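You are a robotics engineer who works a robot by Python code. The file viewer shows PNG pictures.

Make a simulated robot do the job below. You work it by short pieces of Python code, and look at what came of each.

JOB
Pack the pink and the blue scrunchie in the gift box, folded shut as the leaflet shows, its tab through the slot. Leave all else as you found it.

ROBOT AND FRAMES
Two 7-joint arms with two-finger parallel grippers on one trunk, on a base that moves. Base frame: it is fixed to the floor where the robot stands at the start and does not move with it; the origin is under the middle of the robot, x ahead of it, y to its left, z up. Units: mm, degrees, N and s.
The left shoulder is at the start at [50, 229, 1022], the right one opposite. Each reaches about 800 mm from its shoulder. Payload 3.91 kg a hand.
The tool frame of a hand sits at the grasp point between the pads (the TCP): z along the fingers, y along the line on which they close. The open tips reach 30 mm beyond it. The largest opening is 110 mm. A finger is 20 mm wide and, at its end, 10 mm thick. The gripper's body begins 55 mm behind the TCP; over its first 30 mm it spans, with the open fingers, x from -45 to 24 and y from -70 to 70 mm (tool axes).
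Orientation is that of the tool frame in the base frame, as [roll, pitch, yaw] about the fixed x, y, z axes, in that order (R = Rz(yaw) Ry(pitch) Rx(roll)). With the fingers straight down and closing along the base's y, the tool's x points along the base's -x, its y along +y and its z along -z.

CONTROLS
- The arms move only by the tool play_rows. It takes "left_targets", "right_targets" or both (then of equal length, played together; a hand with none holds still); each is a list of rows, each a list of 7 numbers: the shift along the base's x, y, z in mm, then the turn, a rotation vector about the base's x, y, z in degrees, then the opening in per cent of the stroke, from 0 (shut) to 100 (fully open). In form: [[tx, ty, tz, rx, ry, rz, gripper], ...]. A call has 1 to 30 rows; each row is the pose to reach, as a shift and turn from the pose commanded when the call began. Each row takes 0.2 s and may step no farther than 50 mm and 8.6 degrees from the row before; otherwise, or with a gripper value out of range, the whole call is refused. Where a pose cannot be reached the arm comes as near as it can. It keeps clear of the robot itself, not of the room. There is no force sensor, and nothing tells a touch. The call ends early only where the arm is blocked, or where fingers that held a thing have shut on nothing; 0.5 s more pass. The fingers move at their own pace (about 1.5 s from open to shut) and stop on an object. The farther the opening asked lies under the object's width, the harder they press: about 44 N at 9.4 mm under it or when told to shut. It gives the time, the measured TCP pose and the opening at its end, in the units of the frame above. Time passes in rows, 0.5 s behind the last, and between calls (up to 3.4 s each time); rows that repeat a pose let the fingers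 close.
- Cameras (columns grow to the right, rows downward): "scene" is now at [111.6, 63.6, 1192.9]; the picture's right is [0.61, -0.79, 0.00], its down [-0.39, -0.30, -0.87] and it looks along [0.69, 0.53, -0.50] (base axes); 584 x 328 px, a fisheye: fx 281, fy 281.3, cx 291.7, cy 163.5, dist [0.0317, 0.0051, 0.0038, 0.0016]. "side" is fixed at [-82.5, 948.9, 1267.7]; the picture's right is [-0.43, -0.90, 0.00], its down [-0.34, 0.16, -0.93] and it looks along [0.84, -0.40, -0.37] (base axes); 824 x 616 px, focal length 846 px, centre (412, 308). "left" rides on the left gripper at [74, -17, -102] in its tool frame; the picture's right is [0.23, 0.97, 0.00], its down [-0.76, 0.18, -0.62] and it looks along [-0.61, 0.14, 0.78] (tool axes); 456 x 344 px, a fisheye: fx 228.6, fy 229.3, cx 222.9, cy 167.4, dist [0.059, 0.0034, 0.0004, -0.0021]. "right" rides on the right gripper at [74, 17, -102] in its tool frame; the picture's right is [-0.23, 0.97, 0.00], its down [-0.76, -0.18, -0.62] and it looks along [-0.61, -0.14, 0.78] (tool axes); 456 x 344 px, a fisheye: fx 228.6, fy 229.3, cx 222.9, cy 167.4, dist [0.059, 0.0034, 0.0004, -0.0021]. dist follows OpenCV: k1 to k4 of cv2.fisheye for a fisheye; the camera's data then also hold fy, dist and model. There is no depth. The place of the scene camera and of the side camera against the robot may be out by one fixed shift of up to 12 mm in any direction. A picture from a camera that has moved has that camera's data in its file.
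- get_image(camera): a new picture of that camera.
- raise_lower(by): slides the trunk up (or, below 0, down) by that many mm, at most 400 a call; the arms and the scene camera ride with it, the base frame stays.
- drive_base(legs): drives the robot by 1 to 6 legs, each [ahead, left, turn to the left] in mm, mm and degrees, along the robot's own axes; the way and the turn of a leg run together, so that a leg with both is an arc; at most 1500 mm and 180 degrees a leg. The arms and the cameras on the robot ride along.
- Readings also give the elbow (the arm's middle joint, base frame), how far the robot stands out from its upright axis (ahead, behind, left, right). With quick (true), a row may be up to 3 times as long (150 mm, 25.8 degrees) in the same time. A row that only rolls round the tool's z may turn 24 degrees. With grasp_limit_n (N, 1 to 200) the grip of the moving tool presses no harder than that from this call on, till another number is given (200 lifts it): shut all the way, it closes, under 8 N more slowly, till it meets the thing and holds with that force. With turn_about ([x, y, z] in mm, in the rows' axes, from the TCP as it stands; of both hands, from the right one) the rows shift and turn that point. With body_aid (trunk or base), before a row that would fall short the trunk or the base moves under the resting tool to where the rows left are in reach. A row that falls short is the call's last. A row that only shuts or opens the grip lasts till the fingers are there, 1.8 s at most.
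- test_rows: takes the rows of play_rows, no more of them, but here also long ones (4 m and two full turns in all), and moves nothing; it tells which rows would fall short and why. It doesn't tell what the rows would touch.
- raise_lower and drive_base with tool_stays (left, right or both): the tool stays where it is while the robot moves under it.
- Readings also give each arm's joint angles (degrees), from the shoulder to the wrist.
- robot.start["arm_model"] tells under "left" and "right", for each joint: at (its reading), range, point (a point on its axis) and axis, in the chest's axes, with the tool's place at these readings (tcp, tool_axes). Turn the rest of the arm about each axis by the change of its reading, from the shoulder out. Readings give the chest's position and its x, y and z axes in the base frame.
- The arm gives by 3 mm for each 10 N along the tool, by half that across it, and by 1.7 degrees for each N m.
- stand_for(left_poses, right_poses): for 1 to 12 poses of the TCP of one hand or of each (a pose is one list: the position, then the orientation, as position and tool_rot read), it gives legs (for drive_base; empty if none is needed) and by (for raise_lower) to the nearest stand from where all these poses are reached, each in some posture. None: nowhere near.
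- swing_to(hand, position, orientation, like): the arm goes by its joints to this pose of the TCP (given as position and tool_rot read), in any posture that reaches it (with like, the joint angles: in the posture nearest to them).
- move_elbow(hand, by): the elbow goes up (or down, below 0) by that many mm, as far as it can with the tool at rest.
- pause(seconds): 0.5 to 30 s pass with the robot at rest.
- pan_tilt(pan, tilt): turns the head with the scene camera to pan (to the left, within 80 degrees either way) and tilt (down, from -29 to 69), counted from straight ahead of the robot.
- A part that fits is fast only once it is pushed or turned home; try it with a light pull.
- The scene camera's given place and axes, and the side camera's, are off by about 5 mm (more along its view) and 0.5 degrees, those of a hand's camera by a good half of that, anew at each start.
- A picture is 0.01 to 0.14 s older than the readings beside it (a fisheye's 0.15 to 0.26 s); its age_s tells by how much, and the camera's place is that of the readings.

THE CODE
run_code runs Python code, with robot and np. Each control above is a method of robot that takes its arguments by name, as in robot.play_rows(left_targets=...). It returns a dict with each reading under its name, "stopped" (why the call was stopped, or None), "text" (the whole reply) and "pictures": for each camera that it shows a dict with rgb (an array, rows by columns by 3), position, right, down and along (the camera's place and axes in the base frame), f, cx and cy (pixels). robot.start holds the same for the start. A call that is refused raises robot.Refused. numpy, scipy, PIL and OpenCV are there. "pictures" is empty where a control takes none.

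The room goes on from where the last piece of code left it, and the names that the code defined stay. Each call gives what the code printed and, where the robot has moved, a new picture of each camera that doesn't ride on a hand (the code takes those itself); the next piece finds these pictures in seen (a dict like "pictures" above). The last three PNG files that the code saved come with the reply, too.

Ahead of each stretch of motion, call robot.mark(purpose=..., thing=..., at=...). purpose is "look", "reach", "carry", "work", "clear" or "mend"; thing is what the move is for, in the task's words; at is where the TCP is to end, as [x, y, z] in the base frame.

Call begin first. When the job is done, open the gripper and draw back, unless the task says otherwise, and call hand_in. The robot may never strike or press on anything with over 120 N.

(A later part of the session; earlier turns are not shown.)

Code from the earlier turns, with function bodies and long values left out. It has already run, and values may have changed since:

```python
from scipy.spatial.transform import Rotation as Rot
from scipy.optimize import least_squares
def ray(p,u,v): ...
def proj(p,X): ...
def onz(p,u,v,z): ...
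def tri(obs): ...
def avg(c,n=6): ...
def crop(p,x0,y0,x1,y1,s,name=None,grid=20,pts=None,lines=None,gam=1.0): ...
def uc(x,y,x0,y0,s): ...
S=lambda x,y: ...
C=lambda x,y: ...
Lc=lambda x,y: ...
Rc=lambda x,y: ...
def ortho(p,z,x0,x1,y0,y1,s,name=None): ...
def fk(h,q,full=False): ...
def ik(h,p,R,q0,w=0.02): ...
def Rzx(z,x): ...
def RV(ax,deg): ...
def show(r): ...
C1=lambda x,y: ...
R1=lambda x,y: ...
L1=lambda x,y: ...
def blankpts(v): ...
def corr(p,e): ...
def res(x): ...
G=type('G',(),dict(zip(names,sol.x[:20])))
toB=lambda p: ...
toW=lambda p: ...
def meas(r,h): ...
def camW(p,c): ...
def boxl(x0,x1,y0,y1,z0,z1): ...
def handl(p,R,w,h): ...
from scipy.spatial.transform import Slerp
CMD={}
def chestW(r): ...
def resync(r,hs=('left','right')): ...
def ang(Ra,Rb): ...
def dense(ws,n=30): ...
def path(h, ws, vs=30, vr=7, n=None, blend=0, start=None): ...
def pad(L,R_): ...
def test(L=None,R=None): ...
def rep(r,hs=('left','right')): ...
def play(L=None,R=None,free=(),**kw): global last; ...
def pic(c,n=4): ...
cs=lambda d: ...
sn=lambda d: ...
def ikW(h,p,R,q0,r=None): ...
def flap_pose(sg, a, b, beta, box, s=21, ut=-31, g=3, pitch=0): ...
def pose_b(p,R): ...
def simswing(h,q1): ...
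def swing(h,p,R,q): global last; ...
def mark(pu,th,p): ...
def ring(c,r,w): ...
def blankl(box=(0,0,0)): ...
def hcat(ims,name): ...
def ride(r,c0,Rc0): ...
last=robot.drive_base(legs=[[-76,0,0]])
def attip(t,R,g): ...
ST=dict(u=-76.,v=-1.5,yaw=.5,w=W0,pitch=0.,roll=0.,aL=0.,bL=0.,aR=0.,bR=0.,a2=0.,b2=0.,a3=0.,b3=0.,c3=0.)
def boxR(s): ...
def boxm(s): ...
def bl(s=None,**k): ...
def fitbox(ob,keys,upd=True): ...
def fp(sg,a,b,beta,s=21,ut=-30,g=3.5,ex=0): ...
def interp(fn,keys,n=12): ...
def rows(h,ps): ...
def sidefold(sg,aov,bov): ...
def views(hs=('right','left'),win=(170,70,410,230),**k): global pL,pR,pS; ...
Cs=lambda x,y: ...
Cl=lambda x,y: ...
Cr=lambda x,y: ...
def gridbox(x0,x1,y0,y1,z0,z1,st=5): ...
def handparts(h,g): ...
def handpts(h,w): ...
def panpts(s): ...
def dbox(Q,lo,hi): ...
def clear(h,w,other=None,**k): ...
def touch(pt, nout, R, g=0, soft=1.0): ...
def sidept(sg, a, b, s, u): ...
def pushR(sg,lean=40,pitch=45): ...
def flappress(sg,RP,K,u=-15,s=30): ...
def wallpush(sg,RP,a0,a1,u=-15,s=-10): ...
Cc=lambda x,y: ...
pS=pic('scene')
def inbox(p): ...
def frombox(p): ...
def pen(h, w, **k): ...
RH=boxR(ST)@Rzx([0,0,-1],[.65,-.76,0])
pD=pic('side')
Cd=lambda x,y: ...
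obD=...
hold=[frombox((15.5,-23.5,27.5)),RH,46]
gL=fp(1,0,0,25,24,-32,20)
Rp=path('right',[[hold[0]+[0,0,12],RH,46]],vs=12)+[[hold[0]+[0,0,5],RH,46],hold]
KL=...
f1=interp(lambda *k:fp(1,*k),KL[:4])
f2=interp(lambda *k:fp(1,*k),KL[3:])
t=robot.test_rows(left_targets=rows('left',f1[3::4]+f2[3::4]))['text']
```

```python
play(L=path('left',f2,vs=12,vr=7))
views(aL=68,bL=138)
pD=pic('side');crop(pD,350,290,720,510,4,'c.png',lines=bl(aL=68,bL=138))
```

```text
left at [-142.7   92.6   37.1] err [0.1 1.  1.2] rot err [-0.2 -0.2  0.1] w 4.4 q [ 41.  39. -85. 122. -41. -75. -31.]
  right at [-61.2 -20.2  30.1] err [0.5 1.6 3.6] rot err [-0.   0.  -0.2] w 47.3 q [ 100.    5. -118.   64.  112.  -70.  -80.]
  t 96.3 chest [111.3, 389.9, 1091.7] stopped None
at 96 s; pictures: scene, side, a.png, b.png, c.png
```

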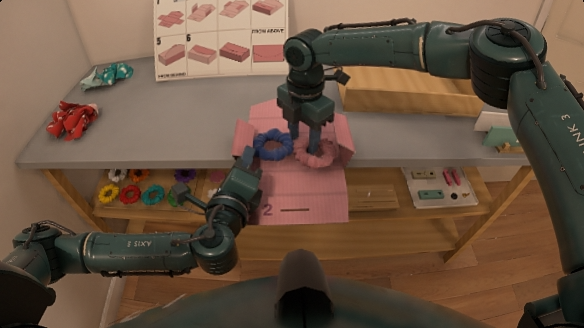

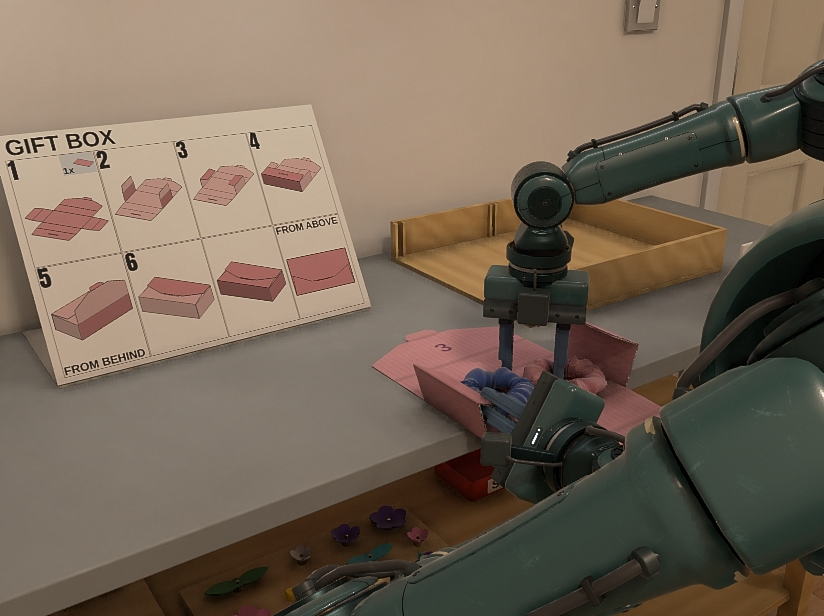

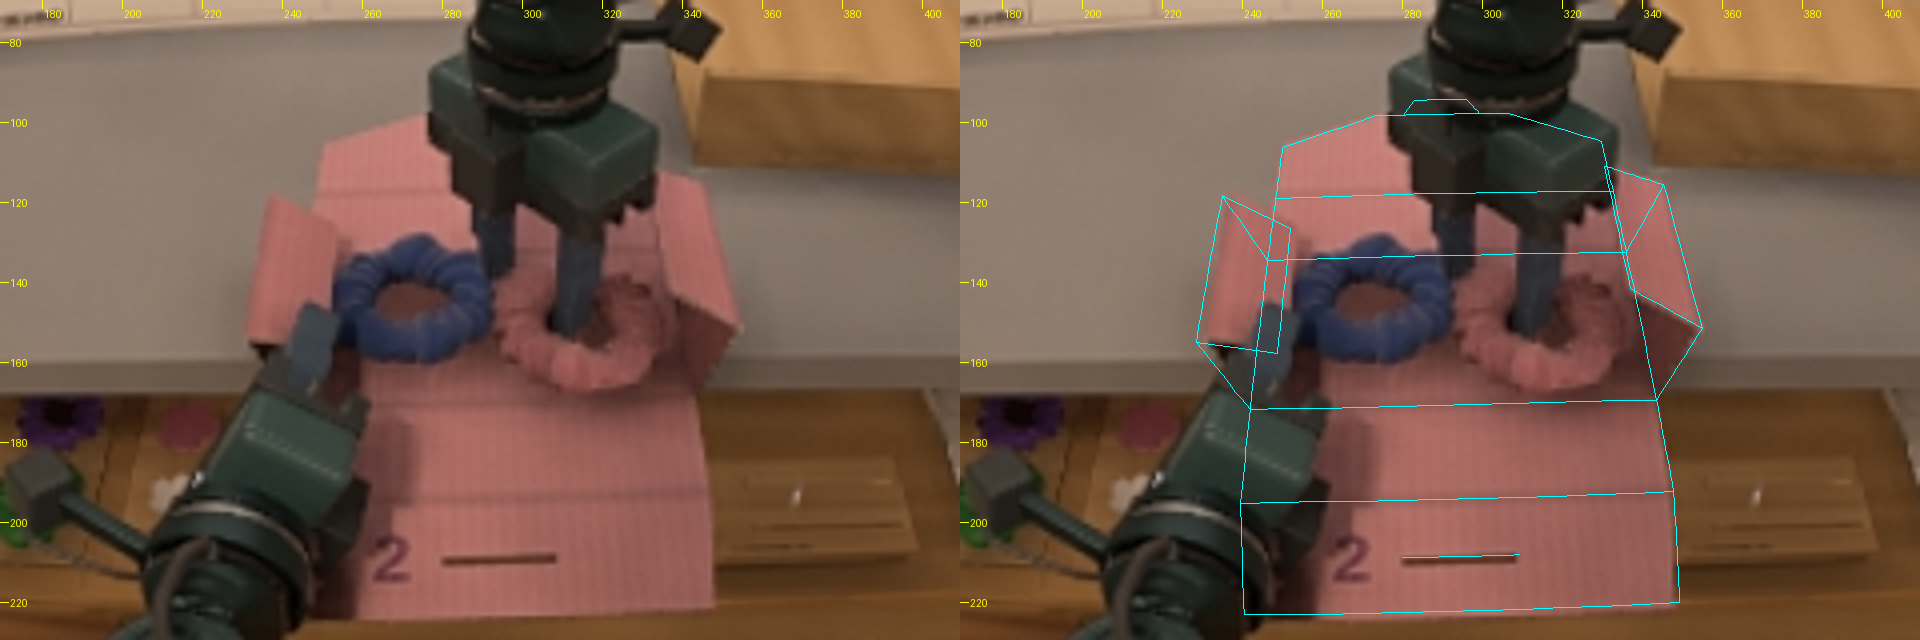

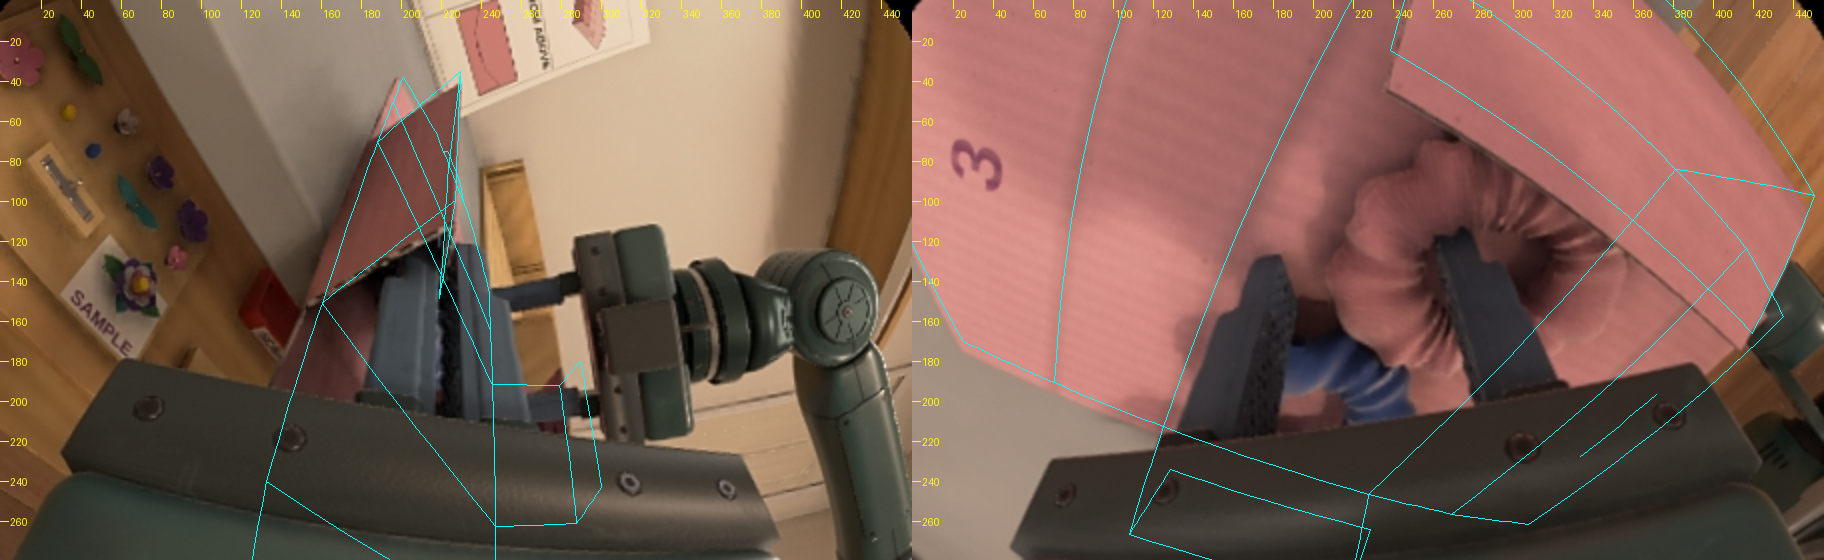

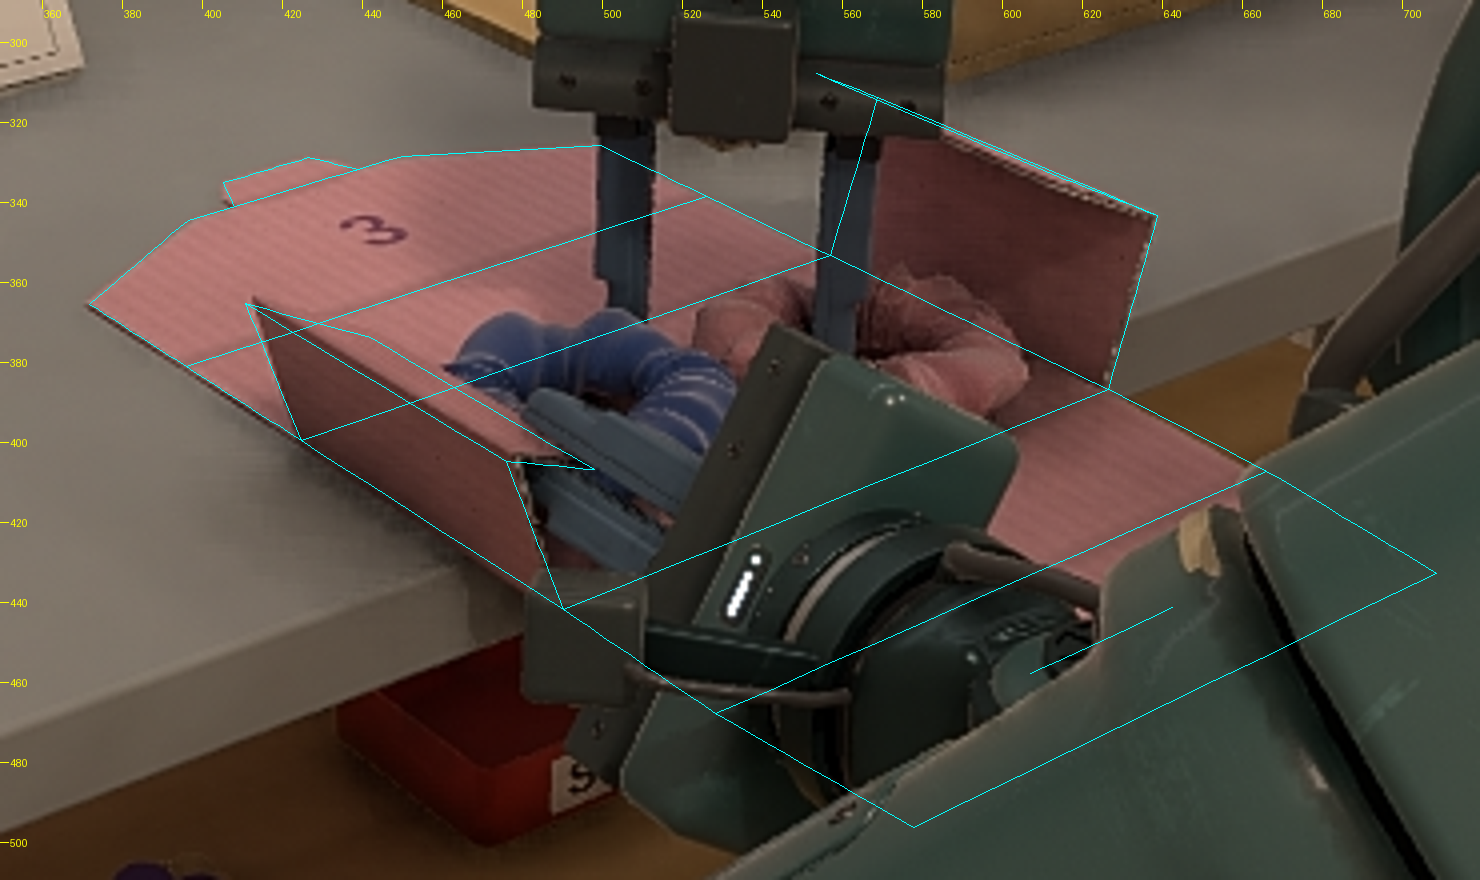

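```python
ST.update(aL=72,bL=68)
def lp(which,a,b,beta,s=48,vt=78,g=0,st=None):
    S_=st or ST;sg=-1 if which==2 else 1;ph=a+b;A=np.array([0,-1.,0]);sv=np.array([sg*cs(ph),0,sn(ph)])
    tip=np.array([sg*(G.a+G.h*cs(a)),vt,G.h*sn(a)])+s*sv;R=Rzx(cs(beta)*A-sn(beta)*sv,-(cs(beta)*sv+sn(beta)*A))
    Rb=boxR(S_);return [Rb@(tip-30*R[:,2])+[S_['u'],S_['v'],S_['w']],Rb@R,g]
w1=fp(1,72,100,-14,32,-32,22);w2=[w1[0]-42*w1[1][:,2]+[0,4,4],w1[1],22]
g2=lp(2,-1.7,0,-3,g=22);pre=lp(2,-1.7,0,-3,vt=115,g=22)
sl=Slerp([0,1],Rot.from_matrix([w2[1],pre[1]]))
Lp=path('left',[w1,w2,attip((-205,128,25),sl(.6).as_matrix(),22),pre,g2],vs=18,vr=7.5,blend=8)
for l in Lp[::2]:print(pen('left',l),clear('left',l))
K2=[(-1.7,0),(0,40),(2,90),(4,130),(4,158)]
for a,b in K2: print(a,b,clear('left',lp(2,a,b,-3),a2=a,b2=b))
fr2=interp(lambda a,b:lp(2,a,b,-3),K2,6)
print(robot.test_rows(left_targets=rows('left',Lp[1::2]+fr2[1::2]))['text'])
```

```text
-1.0 fing-wL 1; body-l2 1; wrist-l2 16; cam-l2 92; table 24; tray 268; leaflet 354; hands 79
-19.0 fing-wL 3; body-l2 1; wrist-l2 19; cam-l2 88; table 29; tray 268; leaflet 354; hands 71
-12.0 fing-fL 1; body-l2 1; wrist-l2 21; cam-l2 80; table 33; tray 270; leaflet 354; hands 67
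-8.0 fing-fL 1; body-l2 1; wrist-l2 27; cam-l2 81; table 43; tray 282; leaflet 369; hands 80
-6.0 fing-wL 18; body-l2 2; wrist-l2 54; cam-l2 102; table 65; tray 310; leaflet 398; hands 107
25.0 fing-l2 23; body-l2 35; wrist-l2 82; cam-l2 134; table 72; tray 329; leaflet 409; hands 126
None fing-w2 19; body-l2 68; wrist-l2 114; cam-l2 160; table 83; tray 350; leaflet 423; hands 148
None fing-l2 25; body-l2 97; wrist-l2 145; cam-fL 171; table 88; tray 366; leaflet 429; hands 166
None fing-l2 22; body-l2 104; wrist-l2 155; cam-fL 153; table 59; tray 371; leaflet 401; hands 173
None fing-l2 20; body-l2 101; wrist-w2 151; cam-wL 129; table 35; tray 377; leaflet 377; hands 181
-24.0 fing-l2 11; body-l2 70; wrist-w2 119; cam-wL 97; table 30; tray 360; leaflet 372; hands 166
-1.7 0 fing-l2 0; body-l2 62; wrist-w2 111; cam-wL 90; table 30; tray 356; leaflet 372; hands 167
0 40 fing-l2 0; body-wL 56; wrist-wL 110; cam-w2 98; table 55; tray 344; leaflet 397; hands 144
2 90 fing-l2 0; body-fL 46; wrist-wL 99; cam-w2 103; table 40; tray 317; leaflet 375; hands 112
4 130 fing-l2 0; body-fL 47; wrist-wL 98; cam-l2 103; table 11; tray 292; leaflet 347; hands 99
4 158 fing-l2 0; body-fL 47; wrist-fL 98; cam-l2 103; table 12; tray 284; leaflet 348; hands 101
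left hand would fall short: row 16, 17, 18, 19, 20, 21, 22, 23 (row 16: joint 3, 7 at its end (1 is at the shoulder); short by 11.0 mm and 13.0 degrees; another posture of the arm reaches the last pose; with body_aid the robot looks for a place from which the rows are in reach)
at 96 s; pictures: scene, side
```

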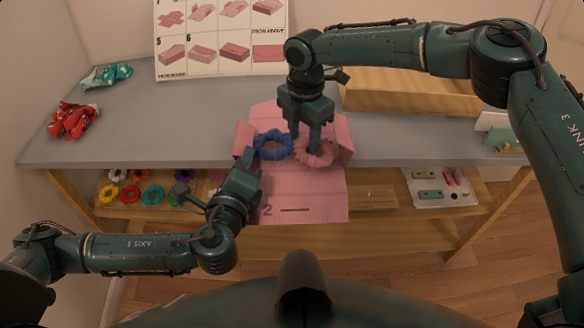

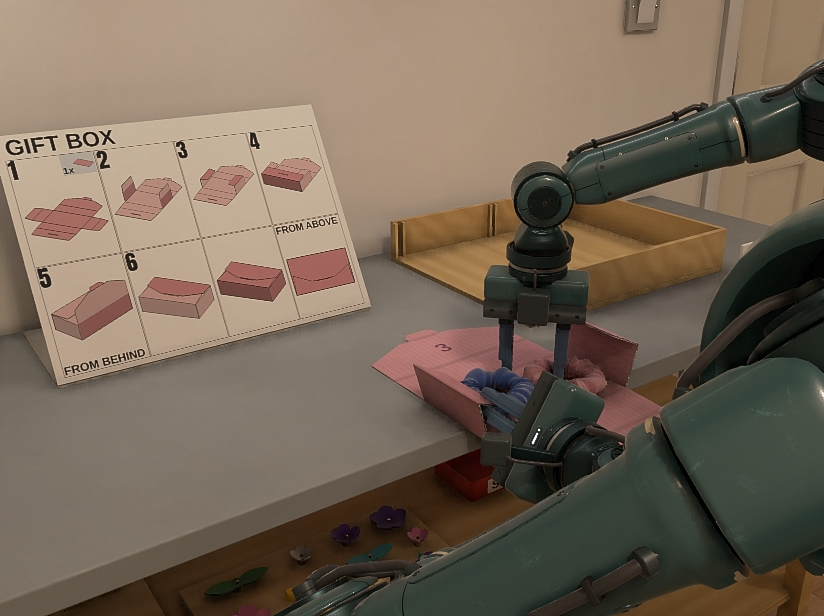

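```python
q=last['left_joint angles']
for w_ in Lp[1::2]+fr2[1::2]:
    q,e,el=ikW('left',w_[0],w_[1],q);print(q.round(),round(e,1),el)
print(len(Lp[1::2]))
for be in[-3,8,15]:
    fr=interp(lambda a,b:lp(2,a,b,be),K2,6)
    Lq=path('left',[w1,w2,attip((-205,128,25),sl(.6).as_matrix(),22),lp(2,-1.7,0,be,vt=115,g=22),lp(2,-1.7,0,be,g=22)],vs=18,vr=7.5,blend=8)
    print(be,robot.test_rows(left_targets=rows('left',Lq[1::2]+fr[1::2]))['text'])
```

```text
[ 39.  40. -83. 122. -43. -72. -22.] 0.0 [-395.1  411.1   78.8]
[ 37.  41. -80. 122. -46. -68.  -7.] 0.0 [-405.4  415.6   74.9]
[ 34.  42. -77. 122. -51. -64.   8.] 0.0 [-415.2  417.7   69.7]
[ 31.  45. -78. 127. -54. -67.  10.] 0.0 [-432.9  431.1   71.5]
[ 31.  55. -81. 129. -61. -54.  20.] 0.0 [-453.9  469.1  105.6]
[ 34.  65. -83. 126. -80. -38.  43.] 0.0 [-469.9  497.5  146.1]
[  45.   70.  -94.  119. -113.  -34.   78.] 0.0 [-467.7  510.1  180.7]
[  58.   69. -106.  112. -141.  -40.  105.] 0.0 [-449.2  508.7  197.5]
[  67.   64. -114.  104. -157.  -49.  119.] 0.0 [-418.7  496.5  201.9]
[  70.   58. -117.   99. -164.  -54.  125.] 0.0 [-390.2  479.7  200. ]
[  69.   55. -116.  100. -162.  -51.  124.] 0.0 [-379.5  470.6  194. ]
[  73.   55. -119.  101. -159.  -51.  136.] 0.0 [-376.5  471.5  204.2]
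[  76.   55. -122.  102. -157.  -52.  149.] 0.0 [-372.7  471.1  214.1]
[  79.   55. -125.  102. -154.  -52.  162.] 0.0 [-368.   469.5  223.6]
[  91.   49. -140.  102. -141.  -58.  172.] 0.0 [-341.3  451.1  257.6]
[  94.   45. -147.  104. -125.  -60.  172.] 26.8 [-327.  437.  269.]
[  94.   45. -147.  110. -112.  -55.  172.] 58.7 [-329.9  440.1  269. ]
[  96.   46. -147.  116.  -98.  -49.  172.] 81.1 [-333.1  443.3  275.9]
[ 45.  53. -72.  94.  -9.  50.  95.] 0.0 [-410.5  464.2  133. ]
[ 47.  53. -75.  91.  -6.  50. 107.] 0.0 [-402.2  461.   136.5]
[ 49.  52. -78.  90.  -5.  50. 115.] 0.0 [-397.1  458.6  138.3]
[ 50.  51. -80.  88.  -3.  50. 123.] 0.0 [-392.3  456.3  140. ]
[ 52.  51. -83.  87.  -2.  51. 131.] 0.0 [-387.9  454.   141.5]
11
-3 left hand would fall short: row 16, 17, 18, 19, 20, 21, 22, 23 (row 16: joint 3, 7 at its end (1 is at the shoulder); short by 11.0 mm and 13.0 degrees; another posture of the arm reaches the last pose; with body_aid the robot looks for a place from which the rows are in reach)
8 left hand would fall short: row 15, 16, 17, 18, 19, 20, 21, 22 (row 15: joint 3, 7 at its end (1 is at the shoulder); short by 13.0 mm and 13.0 degrees; another posture of the arm reaches the last pose; with body_aid the robot looks for a place from which the rows are in reach)
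15 left hand would fall short: row 15, 16, 17, 18, 19, 20, 21, 22 (row 15: joint 3, 7 at its end (1 is at the shoulder); short by 13.0 mm and 13.0 degrees; another posture of the arm reaches the last pose; with body_aid the robot looks for a place from which the rows are in reach)
at 96 s; pictures: scene, side
```

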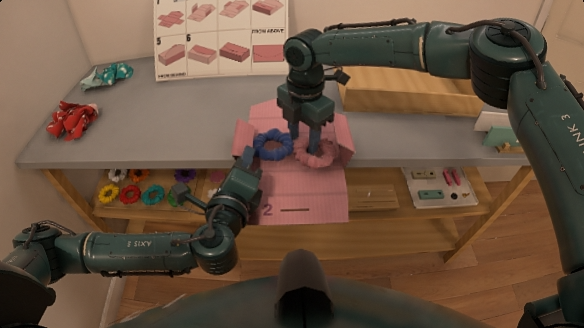

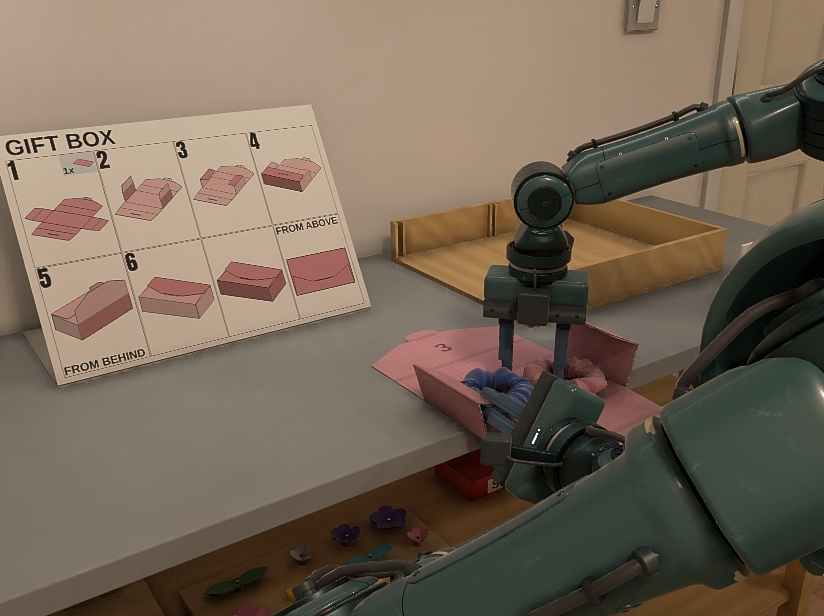

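```python
w2=[w1[0]-42*w1[1][:,2]+[0,16,4],w1[1],22]
qa=ikW('left',w2[0],w2[1],last['left_joint angles'])[0]
pre=lp(2,-1.7,0,-3,vt=122,g=22)
qb,e,el=ikW('left',pre[0],pre[1],[30,55,-60,105,-20,45,-10]);print(qa,qb,e,el)
def jpath(h,qa,qb,n=9,g=22):
    c,Rc_=chestW(last);return [[c+Rc_@fk(h,qa+(qb-qa)*t)[0],Rc_@fk(h,qa+(qb-qa)*t)[1],g] for t in np.linspace(0,1,n)]
J=jpath('left',qa,qb)
for l in J:print(l[0]+30*l[1][:,2],pen('left',l),clear('left',l))
print(robot.test_rows(left_targets=rows('left',[w1,w2]+J[1:]+[g2]+fr2[1::2]))['text'])
```

```text
[ 31.7  48.7 -81.1 129.5 -55.3 -67.7  12.7] [ 24.6  58.9 -56.9  97.5 -20.3  58.3 -26.6] 0.00480460264589167 [-473.   482.8  116.2]
[-154.1  110.2   57.1] -3.0 fing-wL 16; body-l2 4; wrist-l2 54; cam-l2 105; table 63; tray 314; leaflet 395; hands 112
[-145.7   86.2   25.3] -30.0 fing-w2 1; body-l2 4; wrist-l2 41; cam-l2 101; table 45; tray 294; leaflet 384; hands 98
[-145.7   69.4   -4.4] -27.0 fing-l2 5; body-l2 1; wrist-l2 37; cam-l2 102; table 41; tray 283; leaflet 381; hands 106
[-153.    59.6  -28.5] -49.0 fing-l2 1; body-l2 1; wrist-l2 41; cam-l2 102; table 44; tray 282; leaflet 386; hands 107
[-166.1   56.7  -43.8] -64.0 fing-l2 2; body-l2 11; wrist-l2 53; cam-w2 105; table 56; tray 288; leaflet 399; hands 115
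[-183.    60.8  -48.8] -69.0 fing-l2 9; body-l2 25; wrist-l2 73; cam-w2 108; table 49; tray 303; leaflet 392; hands 128
[-202.    71.9  -42.8] -63.0 fing-l2 9; body-l2 48; wrist-l2 99; cam-wL 113; table 39; tray 324; leaflet 382; hands 147
[-221.6   90.5  -26.7] -48.0 fing-l2 3; body-l2 78; wrist-w2 129; cam-wL 121; table 33; tray 350; leaflet 376; hands 170
[-241.3  117.3   -2.3] None fing-l2 26; body-l2 106; wrist-w2 155; cam-wL 131; table 32; tray 383; leaflet 374; hands 188
every row is in reach
at 96 s; pictures: scene, side
```

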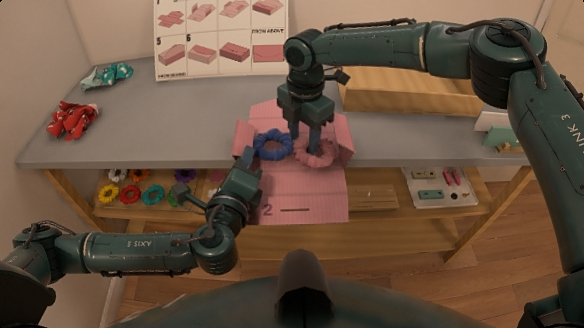

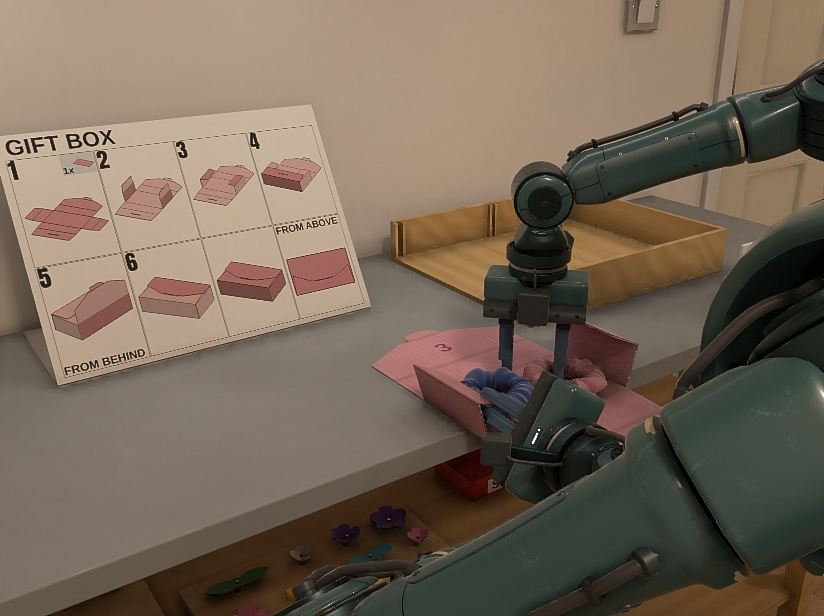

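```python
ts=np.linspace(0,1,9)
J2=[[l[0]+np.array([-12,72,40])*np.sin(np.pi*t)**.8,l[1],22] for l,t in zip(J,ts)];J2[-1]=pre
Lp=path('left',[w1,w2]+J2[1:]+[lp(2,-1.7,0,-3,vt=108,g=22)],vs=18,vr=7.5,blend=5)
for l in Lp[::2]:print(pen('left',l),clear('left',l))
t=robot.test_rows(left_targets=rows('left',Lp+[g2]+fr2[3::4]))['text'];print(len(Lp),t)
if 'every row' in t:
    mark('reach','gift box, front flap',g2[0])
    play(L=Lp,free=['left'])
    views()
    pD=pic('side');crop(pD,350,290,720,510,4,'c.png',lines=bl())
```

```text
-1.0 fing-wL 1; body-l2 1; wrist-l2 16; cam-l2 92; table 24; tray 268; leaflet 354; hands 79
-19.0 fing-wL 3; body-l2 1; wrist-l2 19; cam-l2 87; table 29; tray 268; leaflet 354; hands 71
-12.0 fing-fL 1; body-l2 1; wrist-l2 21; cam-l2 80; table 33; tray 271; leaflet 354; hands 67
-7.0 fing-fL 1; body-l2 0; wrist-l2 29; cam-l2 84; table 42; tray 284; leaflet 368; hands 82
None fing-wL 16; body-l2 10; wrist-l2 57; cam-l2 110; table 62; tray 316; leaflet 394; hands 112
None fing-fL 15; body-l2 43; wrist-l2 80; cam-l2 144; table 54; tray 324; leaflet 389; hands 120
None fing-w2 21; body-l2 65; wrist-l2 105; cam-fL 165; table 57; tray 332; leaflet 394; hands 136
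None fing-w2 23; body-l2 90; wrist-l2 130; cam-fL 166; table 69; tray 345; leaflet 410; hands 156
None fing-l2 24; body-l2 104; wrist-l2 151; cam-fL 161; table 57; tray 359; leaflet 398; hands 172
None fing-l2 29; body-l2 114; wrist-fL 164; cam-wL 149; table 40; tray 374; leaflet 382; hands 184
None fing-l2 21; body-l2 100; wrist-w2 149; cam-wL 126; table 31; tray 379; leaflet 373; hands 184
22 left hand would fall short: row 26, 27, 28, 29 (row 26: joint 3, 7 at its end (1 is at the shoulder); short by 25.0 mm and 32.0 degrees; another posture of the arm reaches the last pose; with body_aid the robot looks for a place from which the rows are in reach)
at 96 s; pictures: scene, side
```

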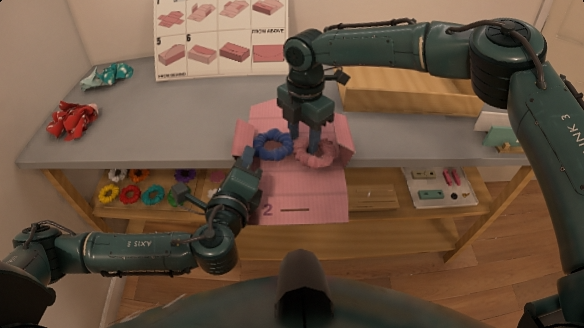

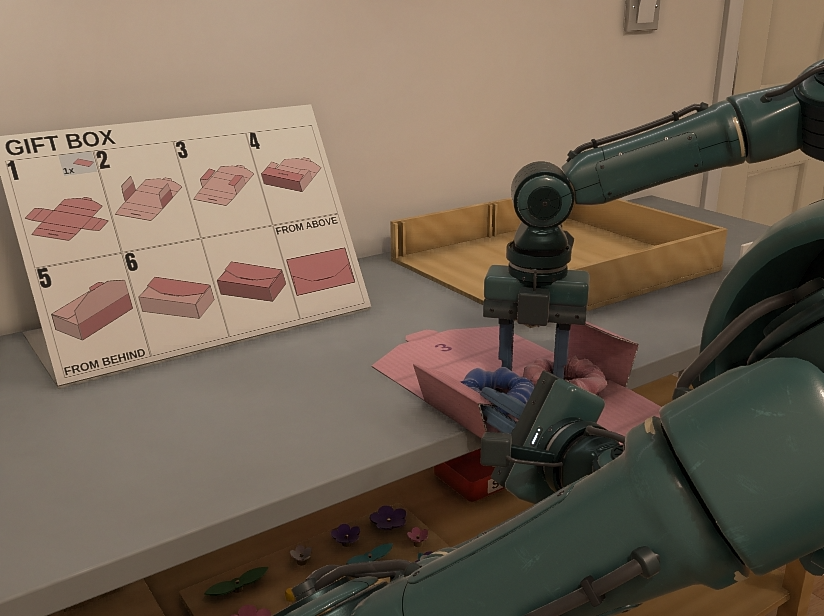

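```python
def midq(h,tip,q0):
    c,Rc_=chestW(last)
    def f(q):
        T,RT=fk(h,q);return np.r_[c+Rc_@(T+30*RT[:,2])-tip,5*q[5],.05*(q-q0)]
    return least_squares(f,q0).x
good=[]
for dq3 in[0,-15,15]:
  for dq5 in[0,20,-15]:
    q0=(qa+qb)/2+[0,0,dq3,0,dq5,0,-dq5];qm=midq('left',np.array([-185,135,-10]),q0)
    c,Rc_=chestW(last);J=[]
    for t in np.linspace(0,1,11):
        q=qa*2*(t-.5)*(t-1)+qm*4*t*(1-t)+qb*2*t*(t-.5);T,RT=fk('left',q);J.append([c+Rc_@T,Rc_@RT,22])
    Lq=path('left',[w1,w2]+J[1:-1]+[pre,lp(2,-1.7,0,-3,vt=108,g=22)],vs=18,vr=7.5,blend=5)
    t=robot.test_rows(left_targets=rows('left',Lq+[g2]+fr2[5::6]))['text']
    print(dq3,dq5,qm.round(),len(Lq),[pen('left',l) for l in Lq[8:] if pen('left',l) is not None],t[:70])
    if 'every' in t: good.append((dq3,dq5,Lq))
```

```text
0 0 [ 29.  71. -66. 122. -38.  -0.  -7.] 23 [] every row is in reach
0 20 [ 29.  71. -66. 122. -18.  -0. -27.] 24 [35.0] every row is in reach
0 -15 [ 29.  71. -66. 122. -53.  -0.   8.] 24 [38.0] every row is in reach
-15 0 [ 36.  72. -74. 122. -38.  -0.  -7.] 24 [36.0] every row is in reach
-15 20 [ 36.  72. -74. 122. -18.  -0. -27.] 24 [35.0] every row is in reach
-15 -15 [ 36.  72. -74. 122. -53.  -0.   8.] 25 [-3.0] every row is in reach
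15 0 [ 21.  70. -58. 122. -38.   0.  -7.] 23 [35.0] every row is in reach
15 20 [ 21.  70. -58. 122. -18.   0. -27.] 24 [-4.0] every row is in reach
15 -15 [ 21.  70. -58. 122. -53.  -0.   8.] 24 [38.0] left hand would fall short: row 27, 28, 29 (row 27: joint 3, 7 at its
at 96 s; pictures: scene, side
```

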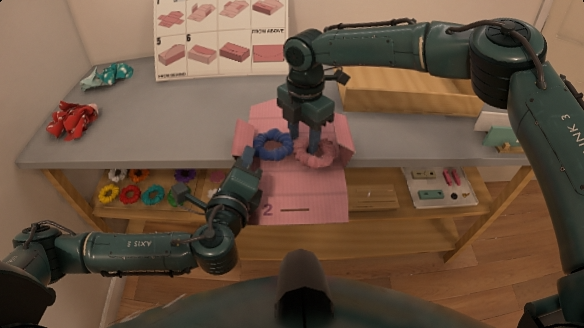

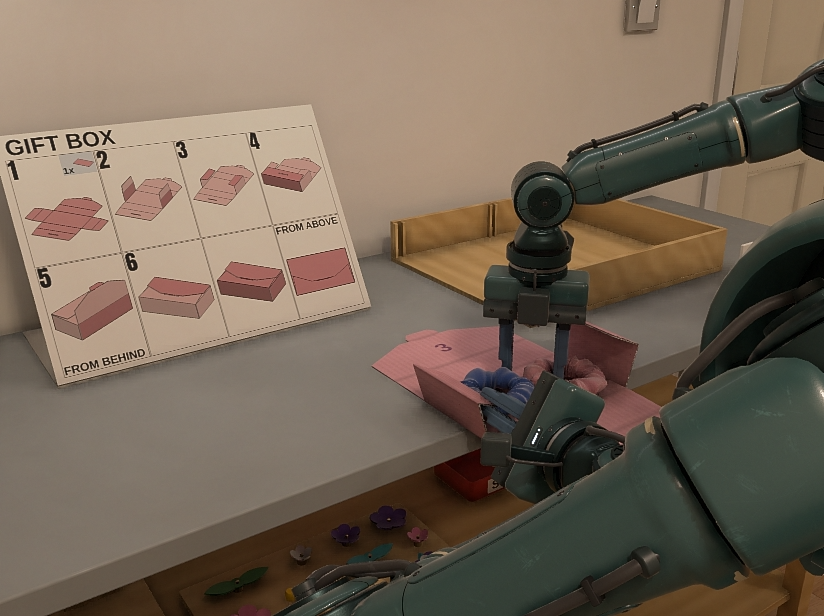

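```python
Lp=good[0][2]
print([clear('left',l).split(';')[0]+clear('left',l).split(';')[4] for l in Lp[7:]])
mark('reach','gift box, front flap',g2[0])
play(L=Lp,free=['left'])
views()
pD=pic('side');crop(pD,350,290,720,510,4,'c.png',lines=bl())
```

```text
['fing-wL 4 table 54', 'fing-wL 15 table 61', 'fing-fL 15 table 55', 'fing-fL 14 table 51', 'fing-fL 16 table 51', 'fing-wL 23 table 55', 'fing-w2 26 table 62', 'fing-w2 25 table 70', 'fing-w2 25 table 81', 'fing-l2 27 table 75', 'fing-l2 29 table 63', 'fing-l2 30 table 52', 'fing-l2 30 table 43', 'fing-l2 27 table 35', 'fing-l2 21 table 31', 'fing-l2 15 table 31']
  left at [-239.5  131.1   -1.6] err [ 0.9 -2.2  0.6] rot err [ 0.2  0.1 -0.1] w 22.2 q [ 10.  48. -34.  98. -40.  63. -12.]
  right at [-59.3 -22.6  31.2] err [ 2.4 -0.8  4.7] rot err [-0.2 -0.2 -0.2] w 46.9 q [ 100.    5. -118.   64.  111.  -70.  -80.]
  t 101.5 chest [111.2, 389.9, 1093.8] stopped None
at 102 s; pictures: scene, side, a.png, b.png, c.png
```

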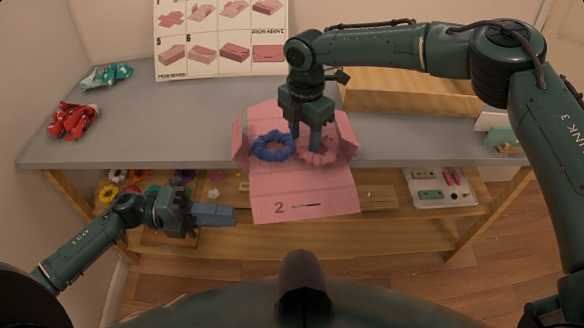

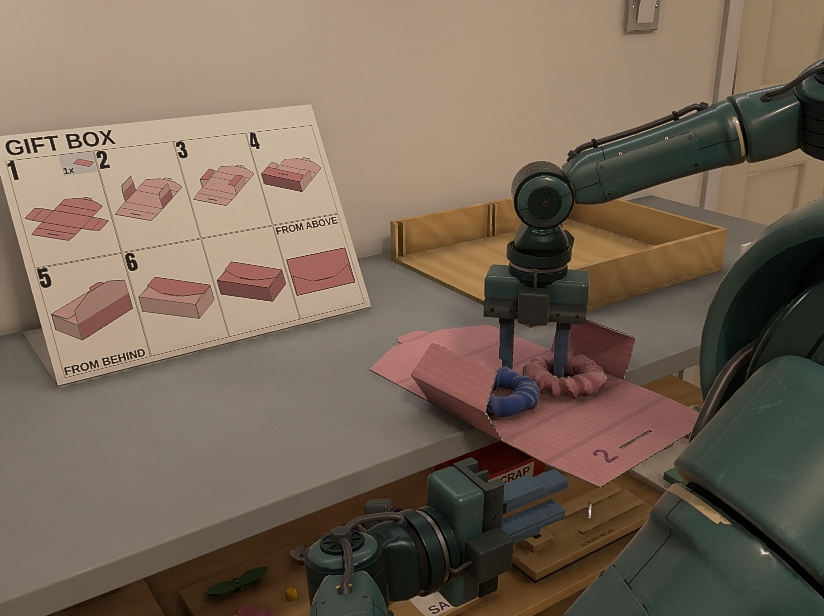

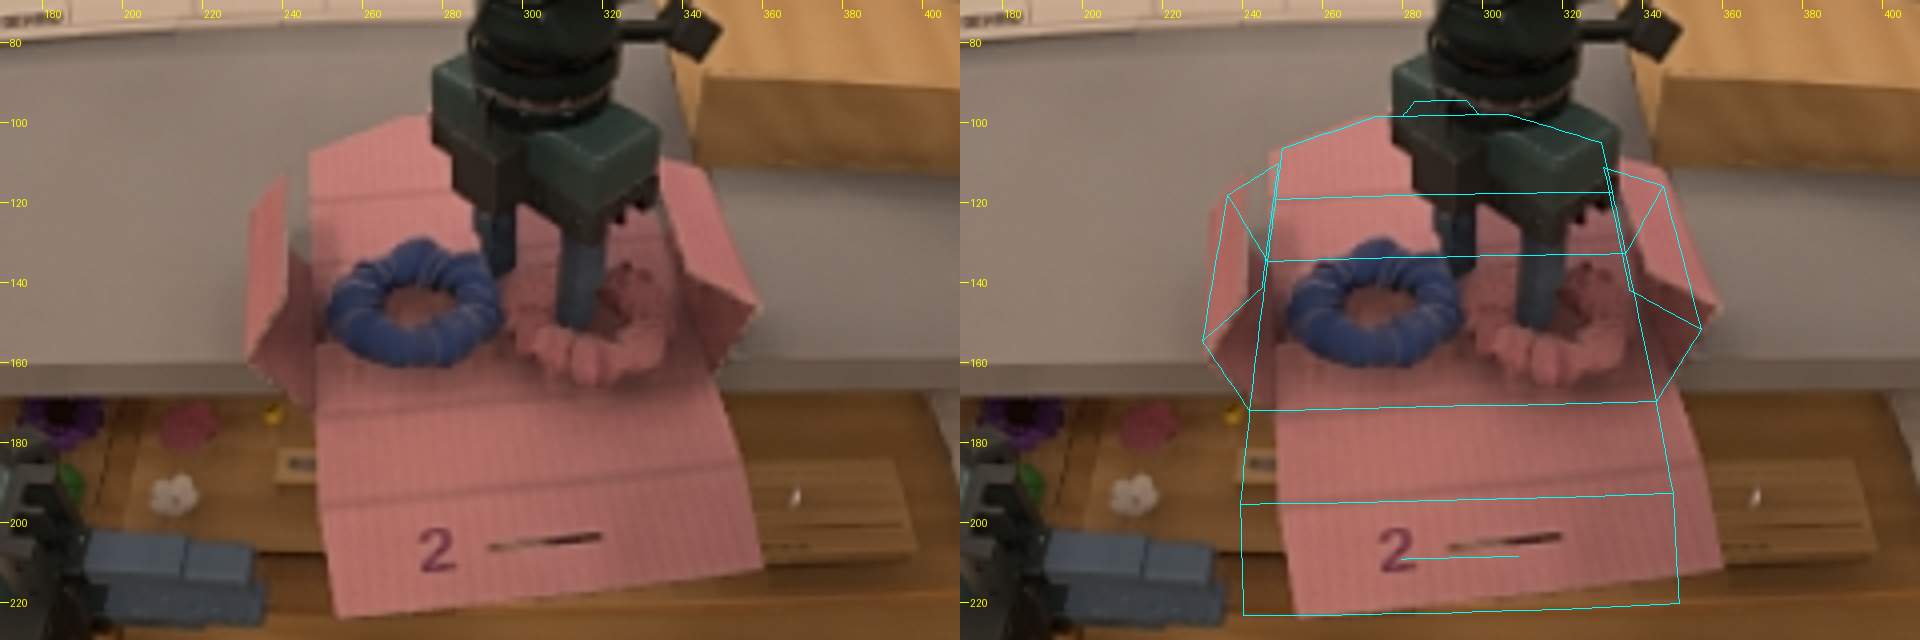

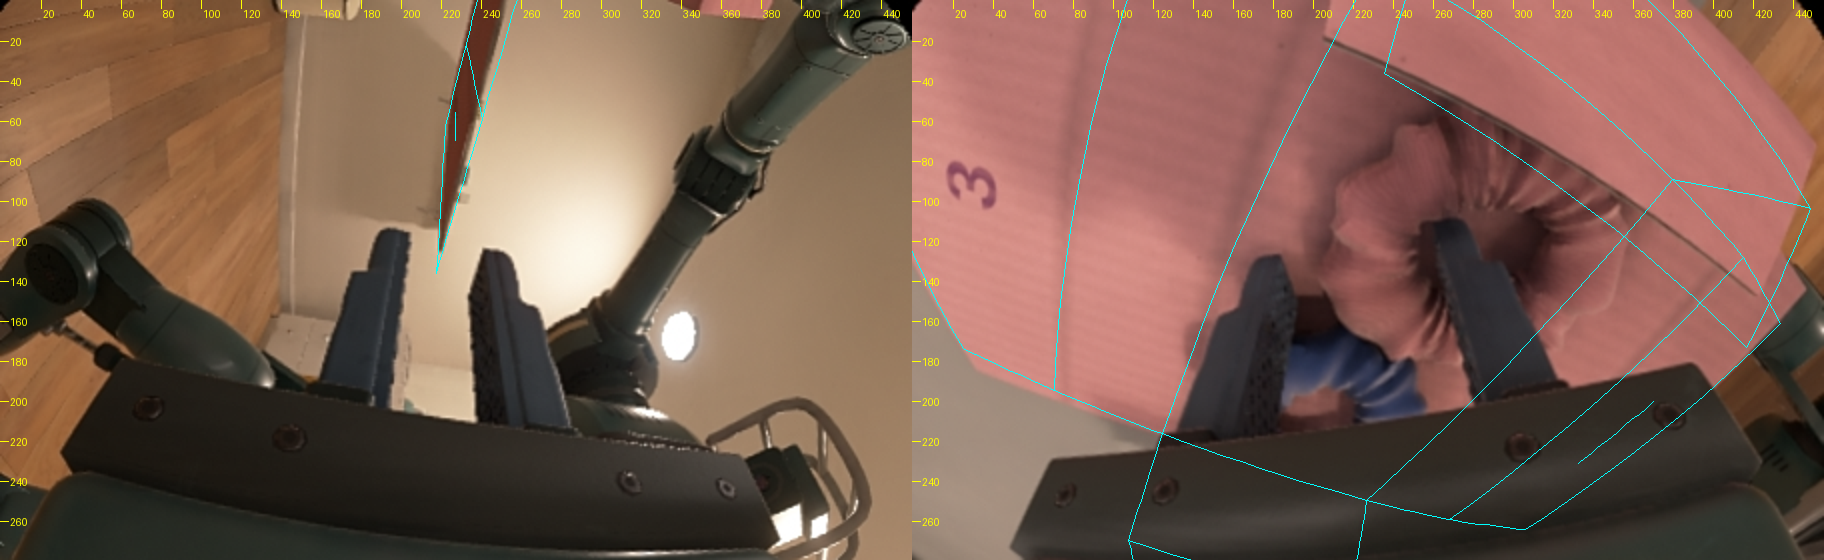

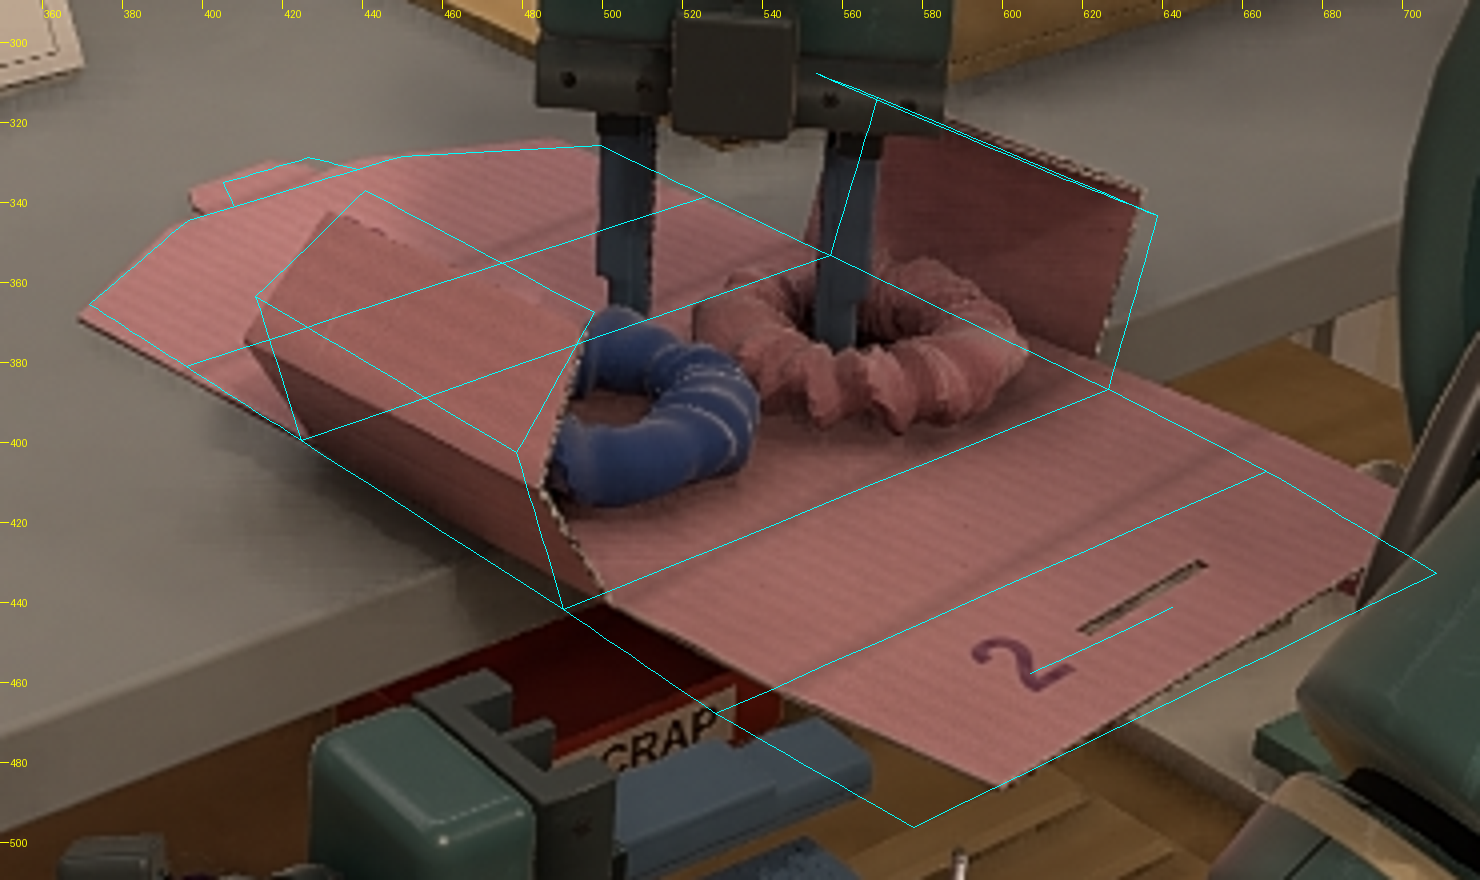

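```python
Cd=lambda x,y:uc(x,y,350,290,4)
obD=[(pD,k,Cd(*a)) for k,a in {'f2L':(1003,787),'slotL':(1080,633),'slotR':(1205,562),'f3L':(77,318),'f3R':(553,138),'baseFL':(610,603),'RwF':(1142,192),'LwF':(541,490),'LwB':(244,342),'L1B':(330,211)}.items()]
obS=[(pS,k,Cs(*a)) for k,a in {'f2L':(336,620),'f2R':(764,567),'slotL':(488,548),'slotR':(602,536),'baseFL':(314,416),'f3L':(308,154),'RwB':(702,167),'RwF':(760,305),'R1F':(684,272),'LwF':(244,358),'LwB':(251,212),'L1B':(286,172),'L1F':(288,294)}.items()]
fitbox(obD+obS,['u','v','yaw','aR','bR','aL','bL','a2'])
```

```text
{'u': -73.2, 'v': -5.5, 'yaw': 7.6, 'aR': 72.7, 'bR': 82.1, 'aL': 56.7, 'bL': 70.4, 'a2': 0.1} res [-0.8, -0.1, 0.2, -0.0, -0.4, -0.2, -0.0, 0.2, -0.1, 0.3, 1.2, -0.1, -0.3, -1.2, -0.8, -0.9, -0.2, -1.2, 0.3, 0.1, 0.1, -0.2, 0.3, 0.5, -0.0, 0.4, 0.3, 0.2, 0.1, 0.5, 0.1, 0.3, -0.3, 0.4, -0.3, 0.2, 0.8, 0.6, -0.2, 1.1, -0.5, 0.6, 0.1, -0.1, -0.6, 0.5]
at 102 s; pictures: none, as the robot has not moved
```

```python
print('blue',inbox(onz(pS,*Cs(416,303),12)))
Rb=boxR(ST);RPL=Rb@Rzx([.25,-cs(48),-sn(48)],[1,0,0])
wp=wallpush(1,RPL,57,148,u=-20);wb=wallpush(1,RPL,145,80,u=-20,s=-4)
KF2=[(75,60),(93,72),(99,92),(92,118),(82,140),(75,155)]
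fpz=flappress(1,RPL,KF2,u=-20,s=28);top=touch(*sidept(1,75,54,28,-20),RPL)
sl=Slerp([0,1],Rot.from_matrix([CMD['left'][1],RPL]))
app=[[frombox((-85,172,40)),sl(.7).as_matrix(),0],[wp[0][0]+Rb@[0,16,-4],RPL,0]]
La=path('left',app+wp,vs=16,blend=6)
Lb=path('left',wb+[touch(*sidept(1,70,56,10,-20),RPL),top]+fpz,vs=14,blend=4,start=La[-1])
for l in La[::2]:print(clear('left',l))
print(clear('left',wp[-1],aL=148,bL=45));print([clear('left',l).split('hands')[1] for l in Lb])
print(len(La),len(Lb));test(L=La+Lb)
q=last['left_joint angles']
for w_ in (La+Lb)[1::4]:
    q,e,el=ikW('left',w_[0],w_[1],q);print(q.round(),round(e,1),el)
```

```text
blue [ 7.4 45.1 12. ]
fing-l2 32; body-fL 99; wrist-fL 139; cam-wL 116; table 29; tray 370; leaflet 371; hands 175
fing-w2 36; body-fL 91; wrist-fL 137; cam-wL 120; table 29; tray 355; leaflet 360; hands 161
fing-wL 33; body-fL 90; wrist-fL 140; cam-wL 131; table 59; tray 344; leaflet 351; hands 149
fing-wL 17; body-fL 88; wrist-fL 139; cam-wL 138; table 50; tray 330; leaflet 333; hands 137
fing-wL 16; body-fL 76; wrist-fL 129; cam-wL 140; table 25; tray 314; leaflet 309; hands 127
fing-wL 0; body-fL 61; wrist-fL 113; cam-fL 129; table 26; tray 289; leaflet 295; hands 105
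fing-fL 0; body-fL 43; wrist-fL 94; cam-fL 107; table 29; tray 261; leaflet 287; hands 77
fing-fL 1; body-fL 20; wrist-fL 73; cam-fL 81; table 24; tray 235; leaflet 283; hands 53
fing-wL 2; body-wL 73; wrist-w2 124; cam-base 133; table 23; tray 229; leaflet 282; hands 46
[' 47', ' 58', ' 68', ' 76', ' 87', ' 89', ' 77', ' 65', ' 51', ' 39', ' 33', ' 40', ' 53', ' 65', ' 71']
16 15
every row is in reach
[ 13.  53. -35. 104. -46.  55.  -4.] 0.0 [-496.   467.    85.8]
[ 27.  59. -39. 115. -81.  49.  37.] 0.0 [-464.4  486.5  129.9]
[  42.   51.  -45.  109. -101.   61.   54.] 0.0 [-407.1  458.3  129. ]
[  47.   41.  -49.  107. -109.   63.   61.] 0.0 [-369.8  419.5  115.1]
[  47.   40.  -49.  106. -109.   64.   63.] 0.0 [-364.4  414.1  114.9]
[  47.   47.  -45.  109. -102.   65.   58.] 0.0 [-385.   443.9  130.6]
[  52.   40.  -48.  108. -107.   68.   65.] 0.0 [-352.8  413.9  129.8]
[  47.   42.  -49.  109. -109.   64.   63.] 0.0 [-371.2  423.   117.9]
at 102 s; pictures: scene, side
```

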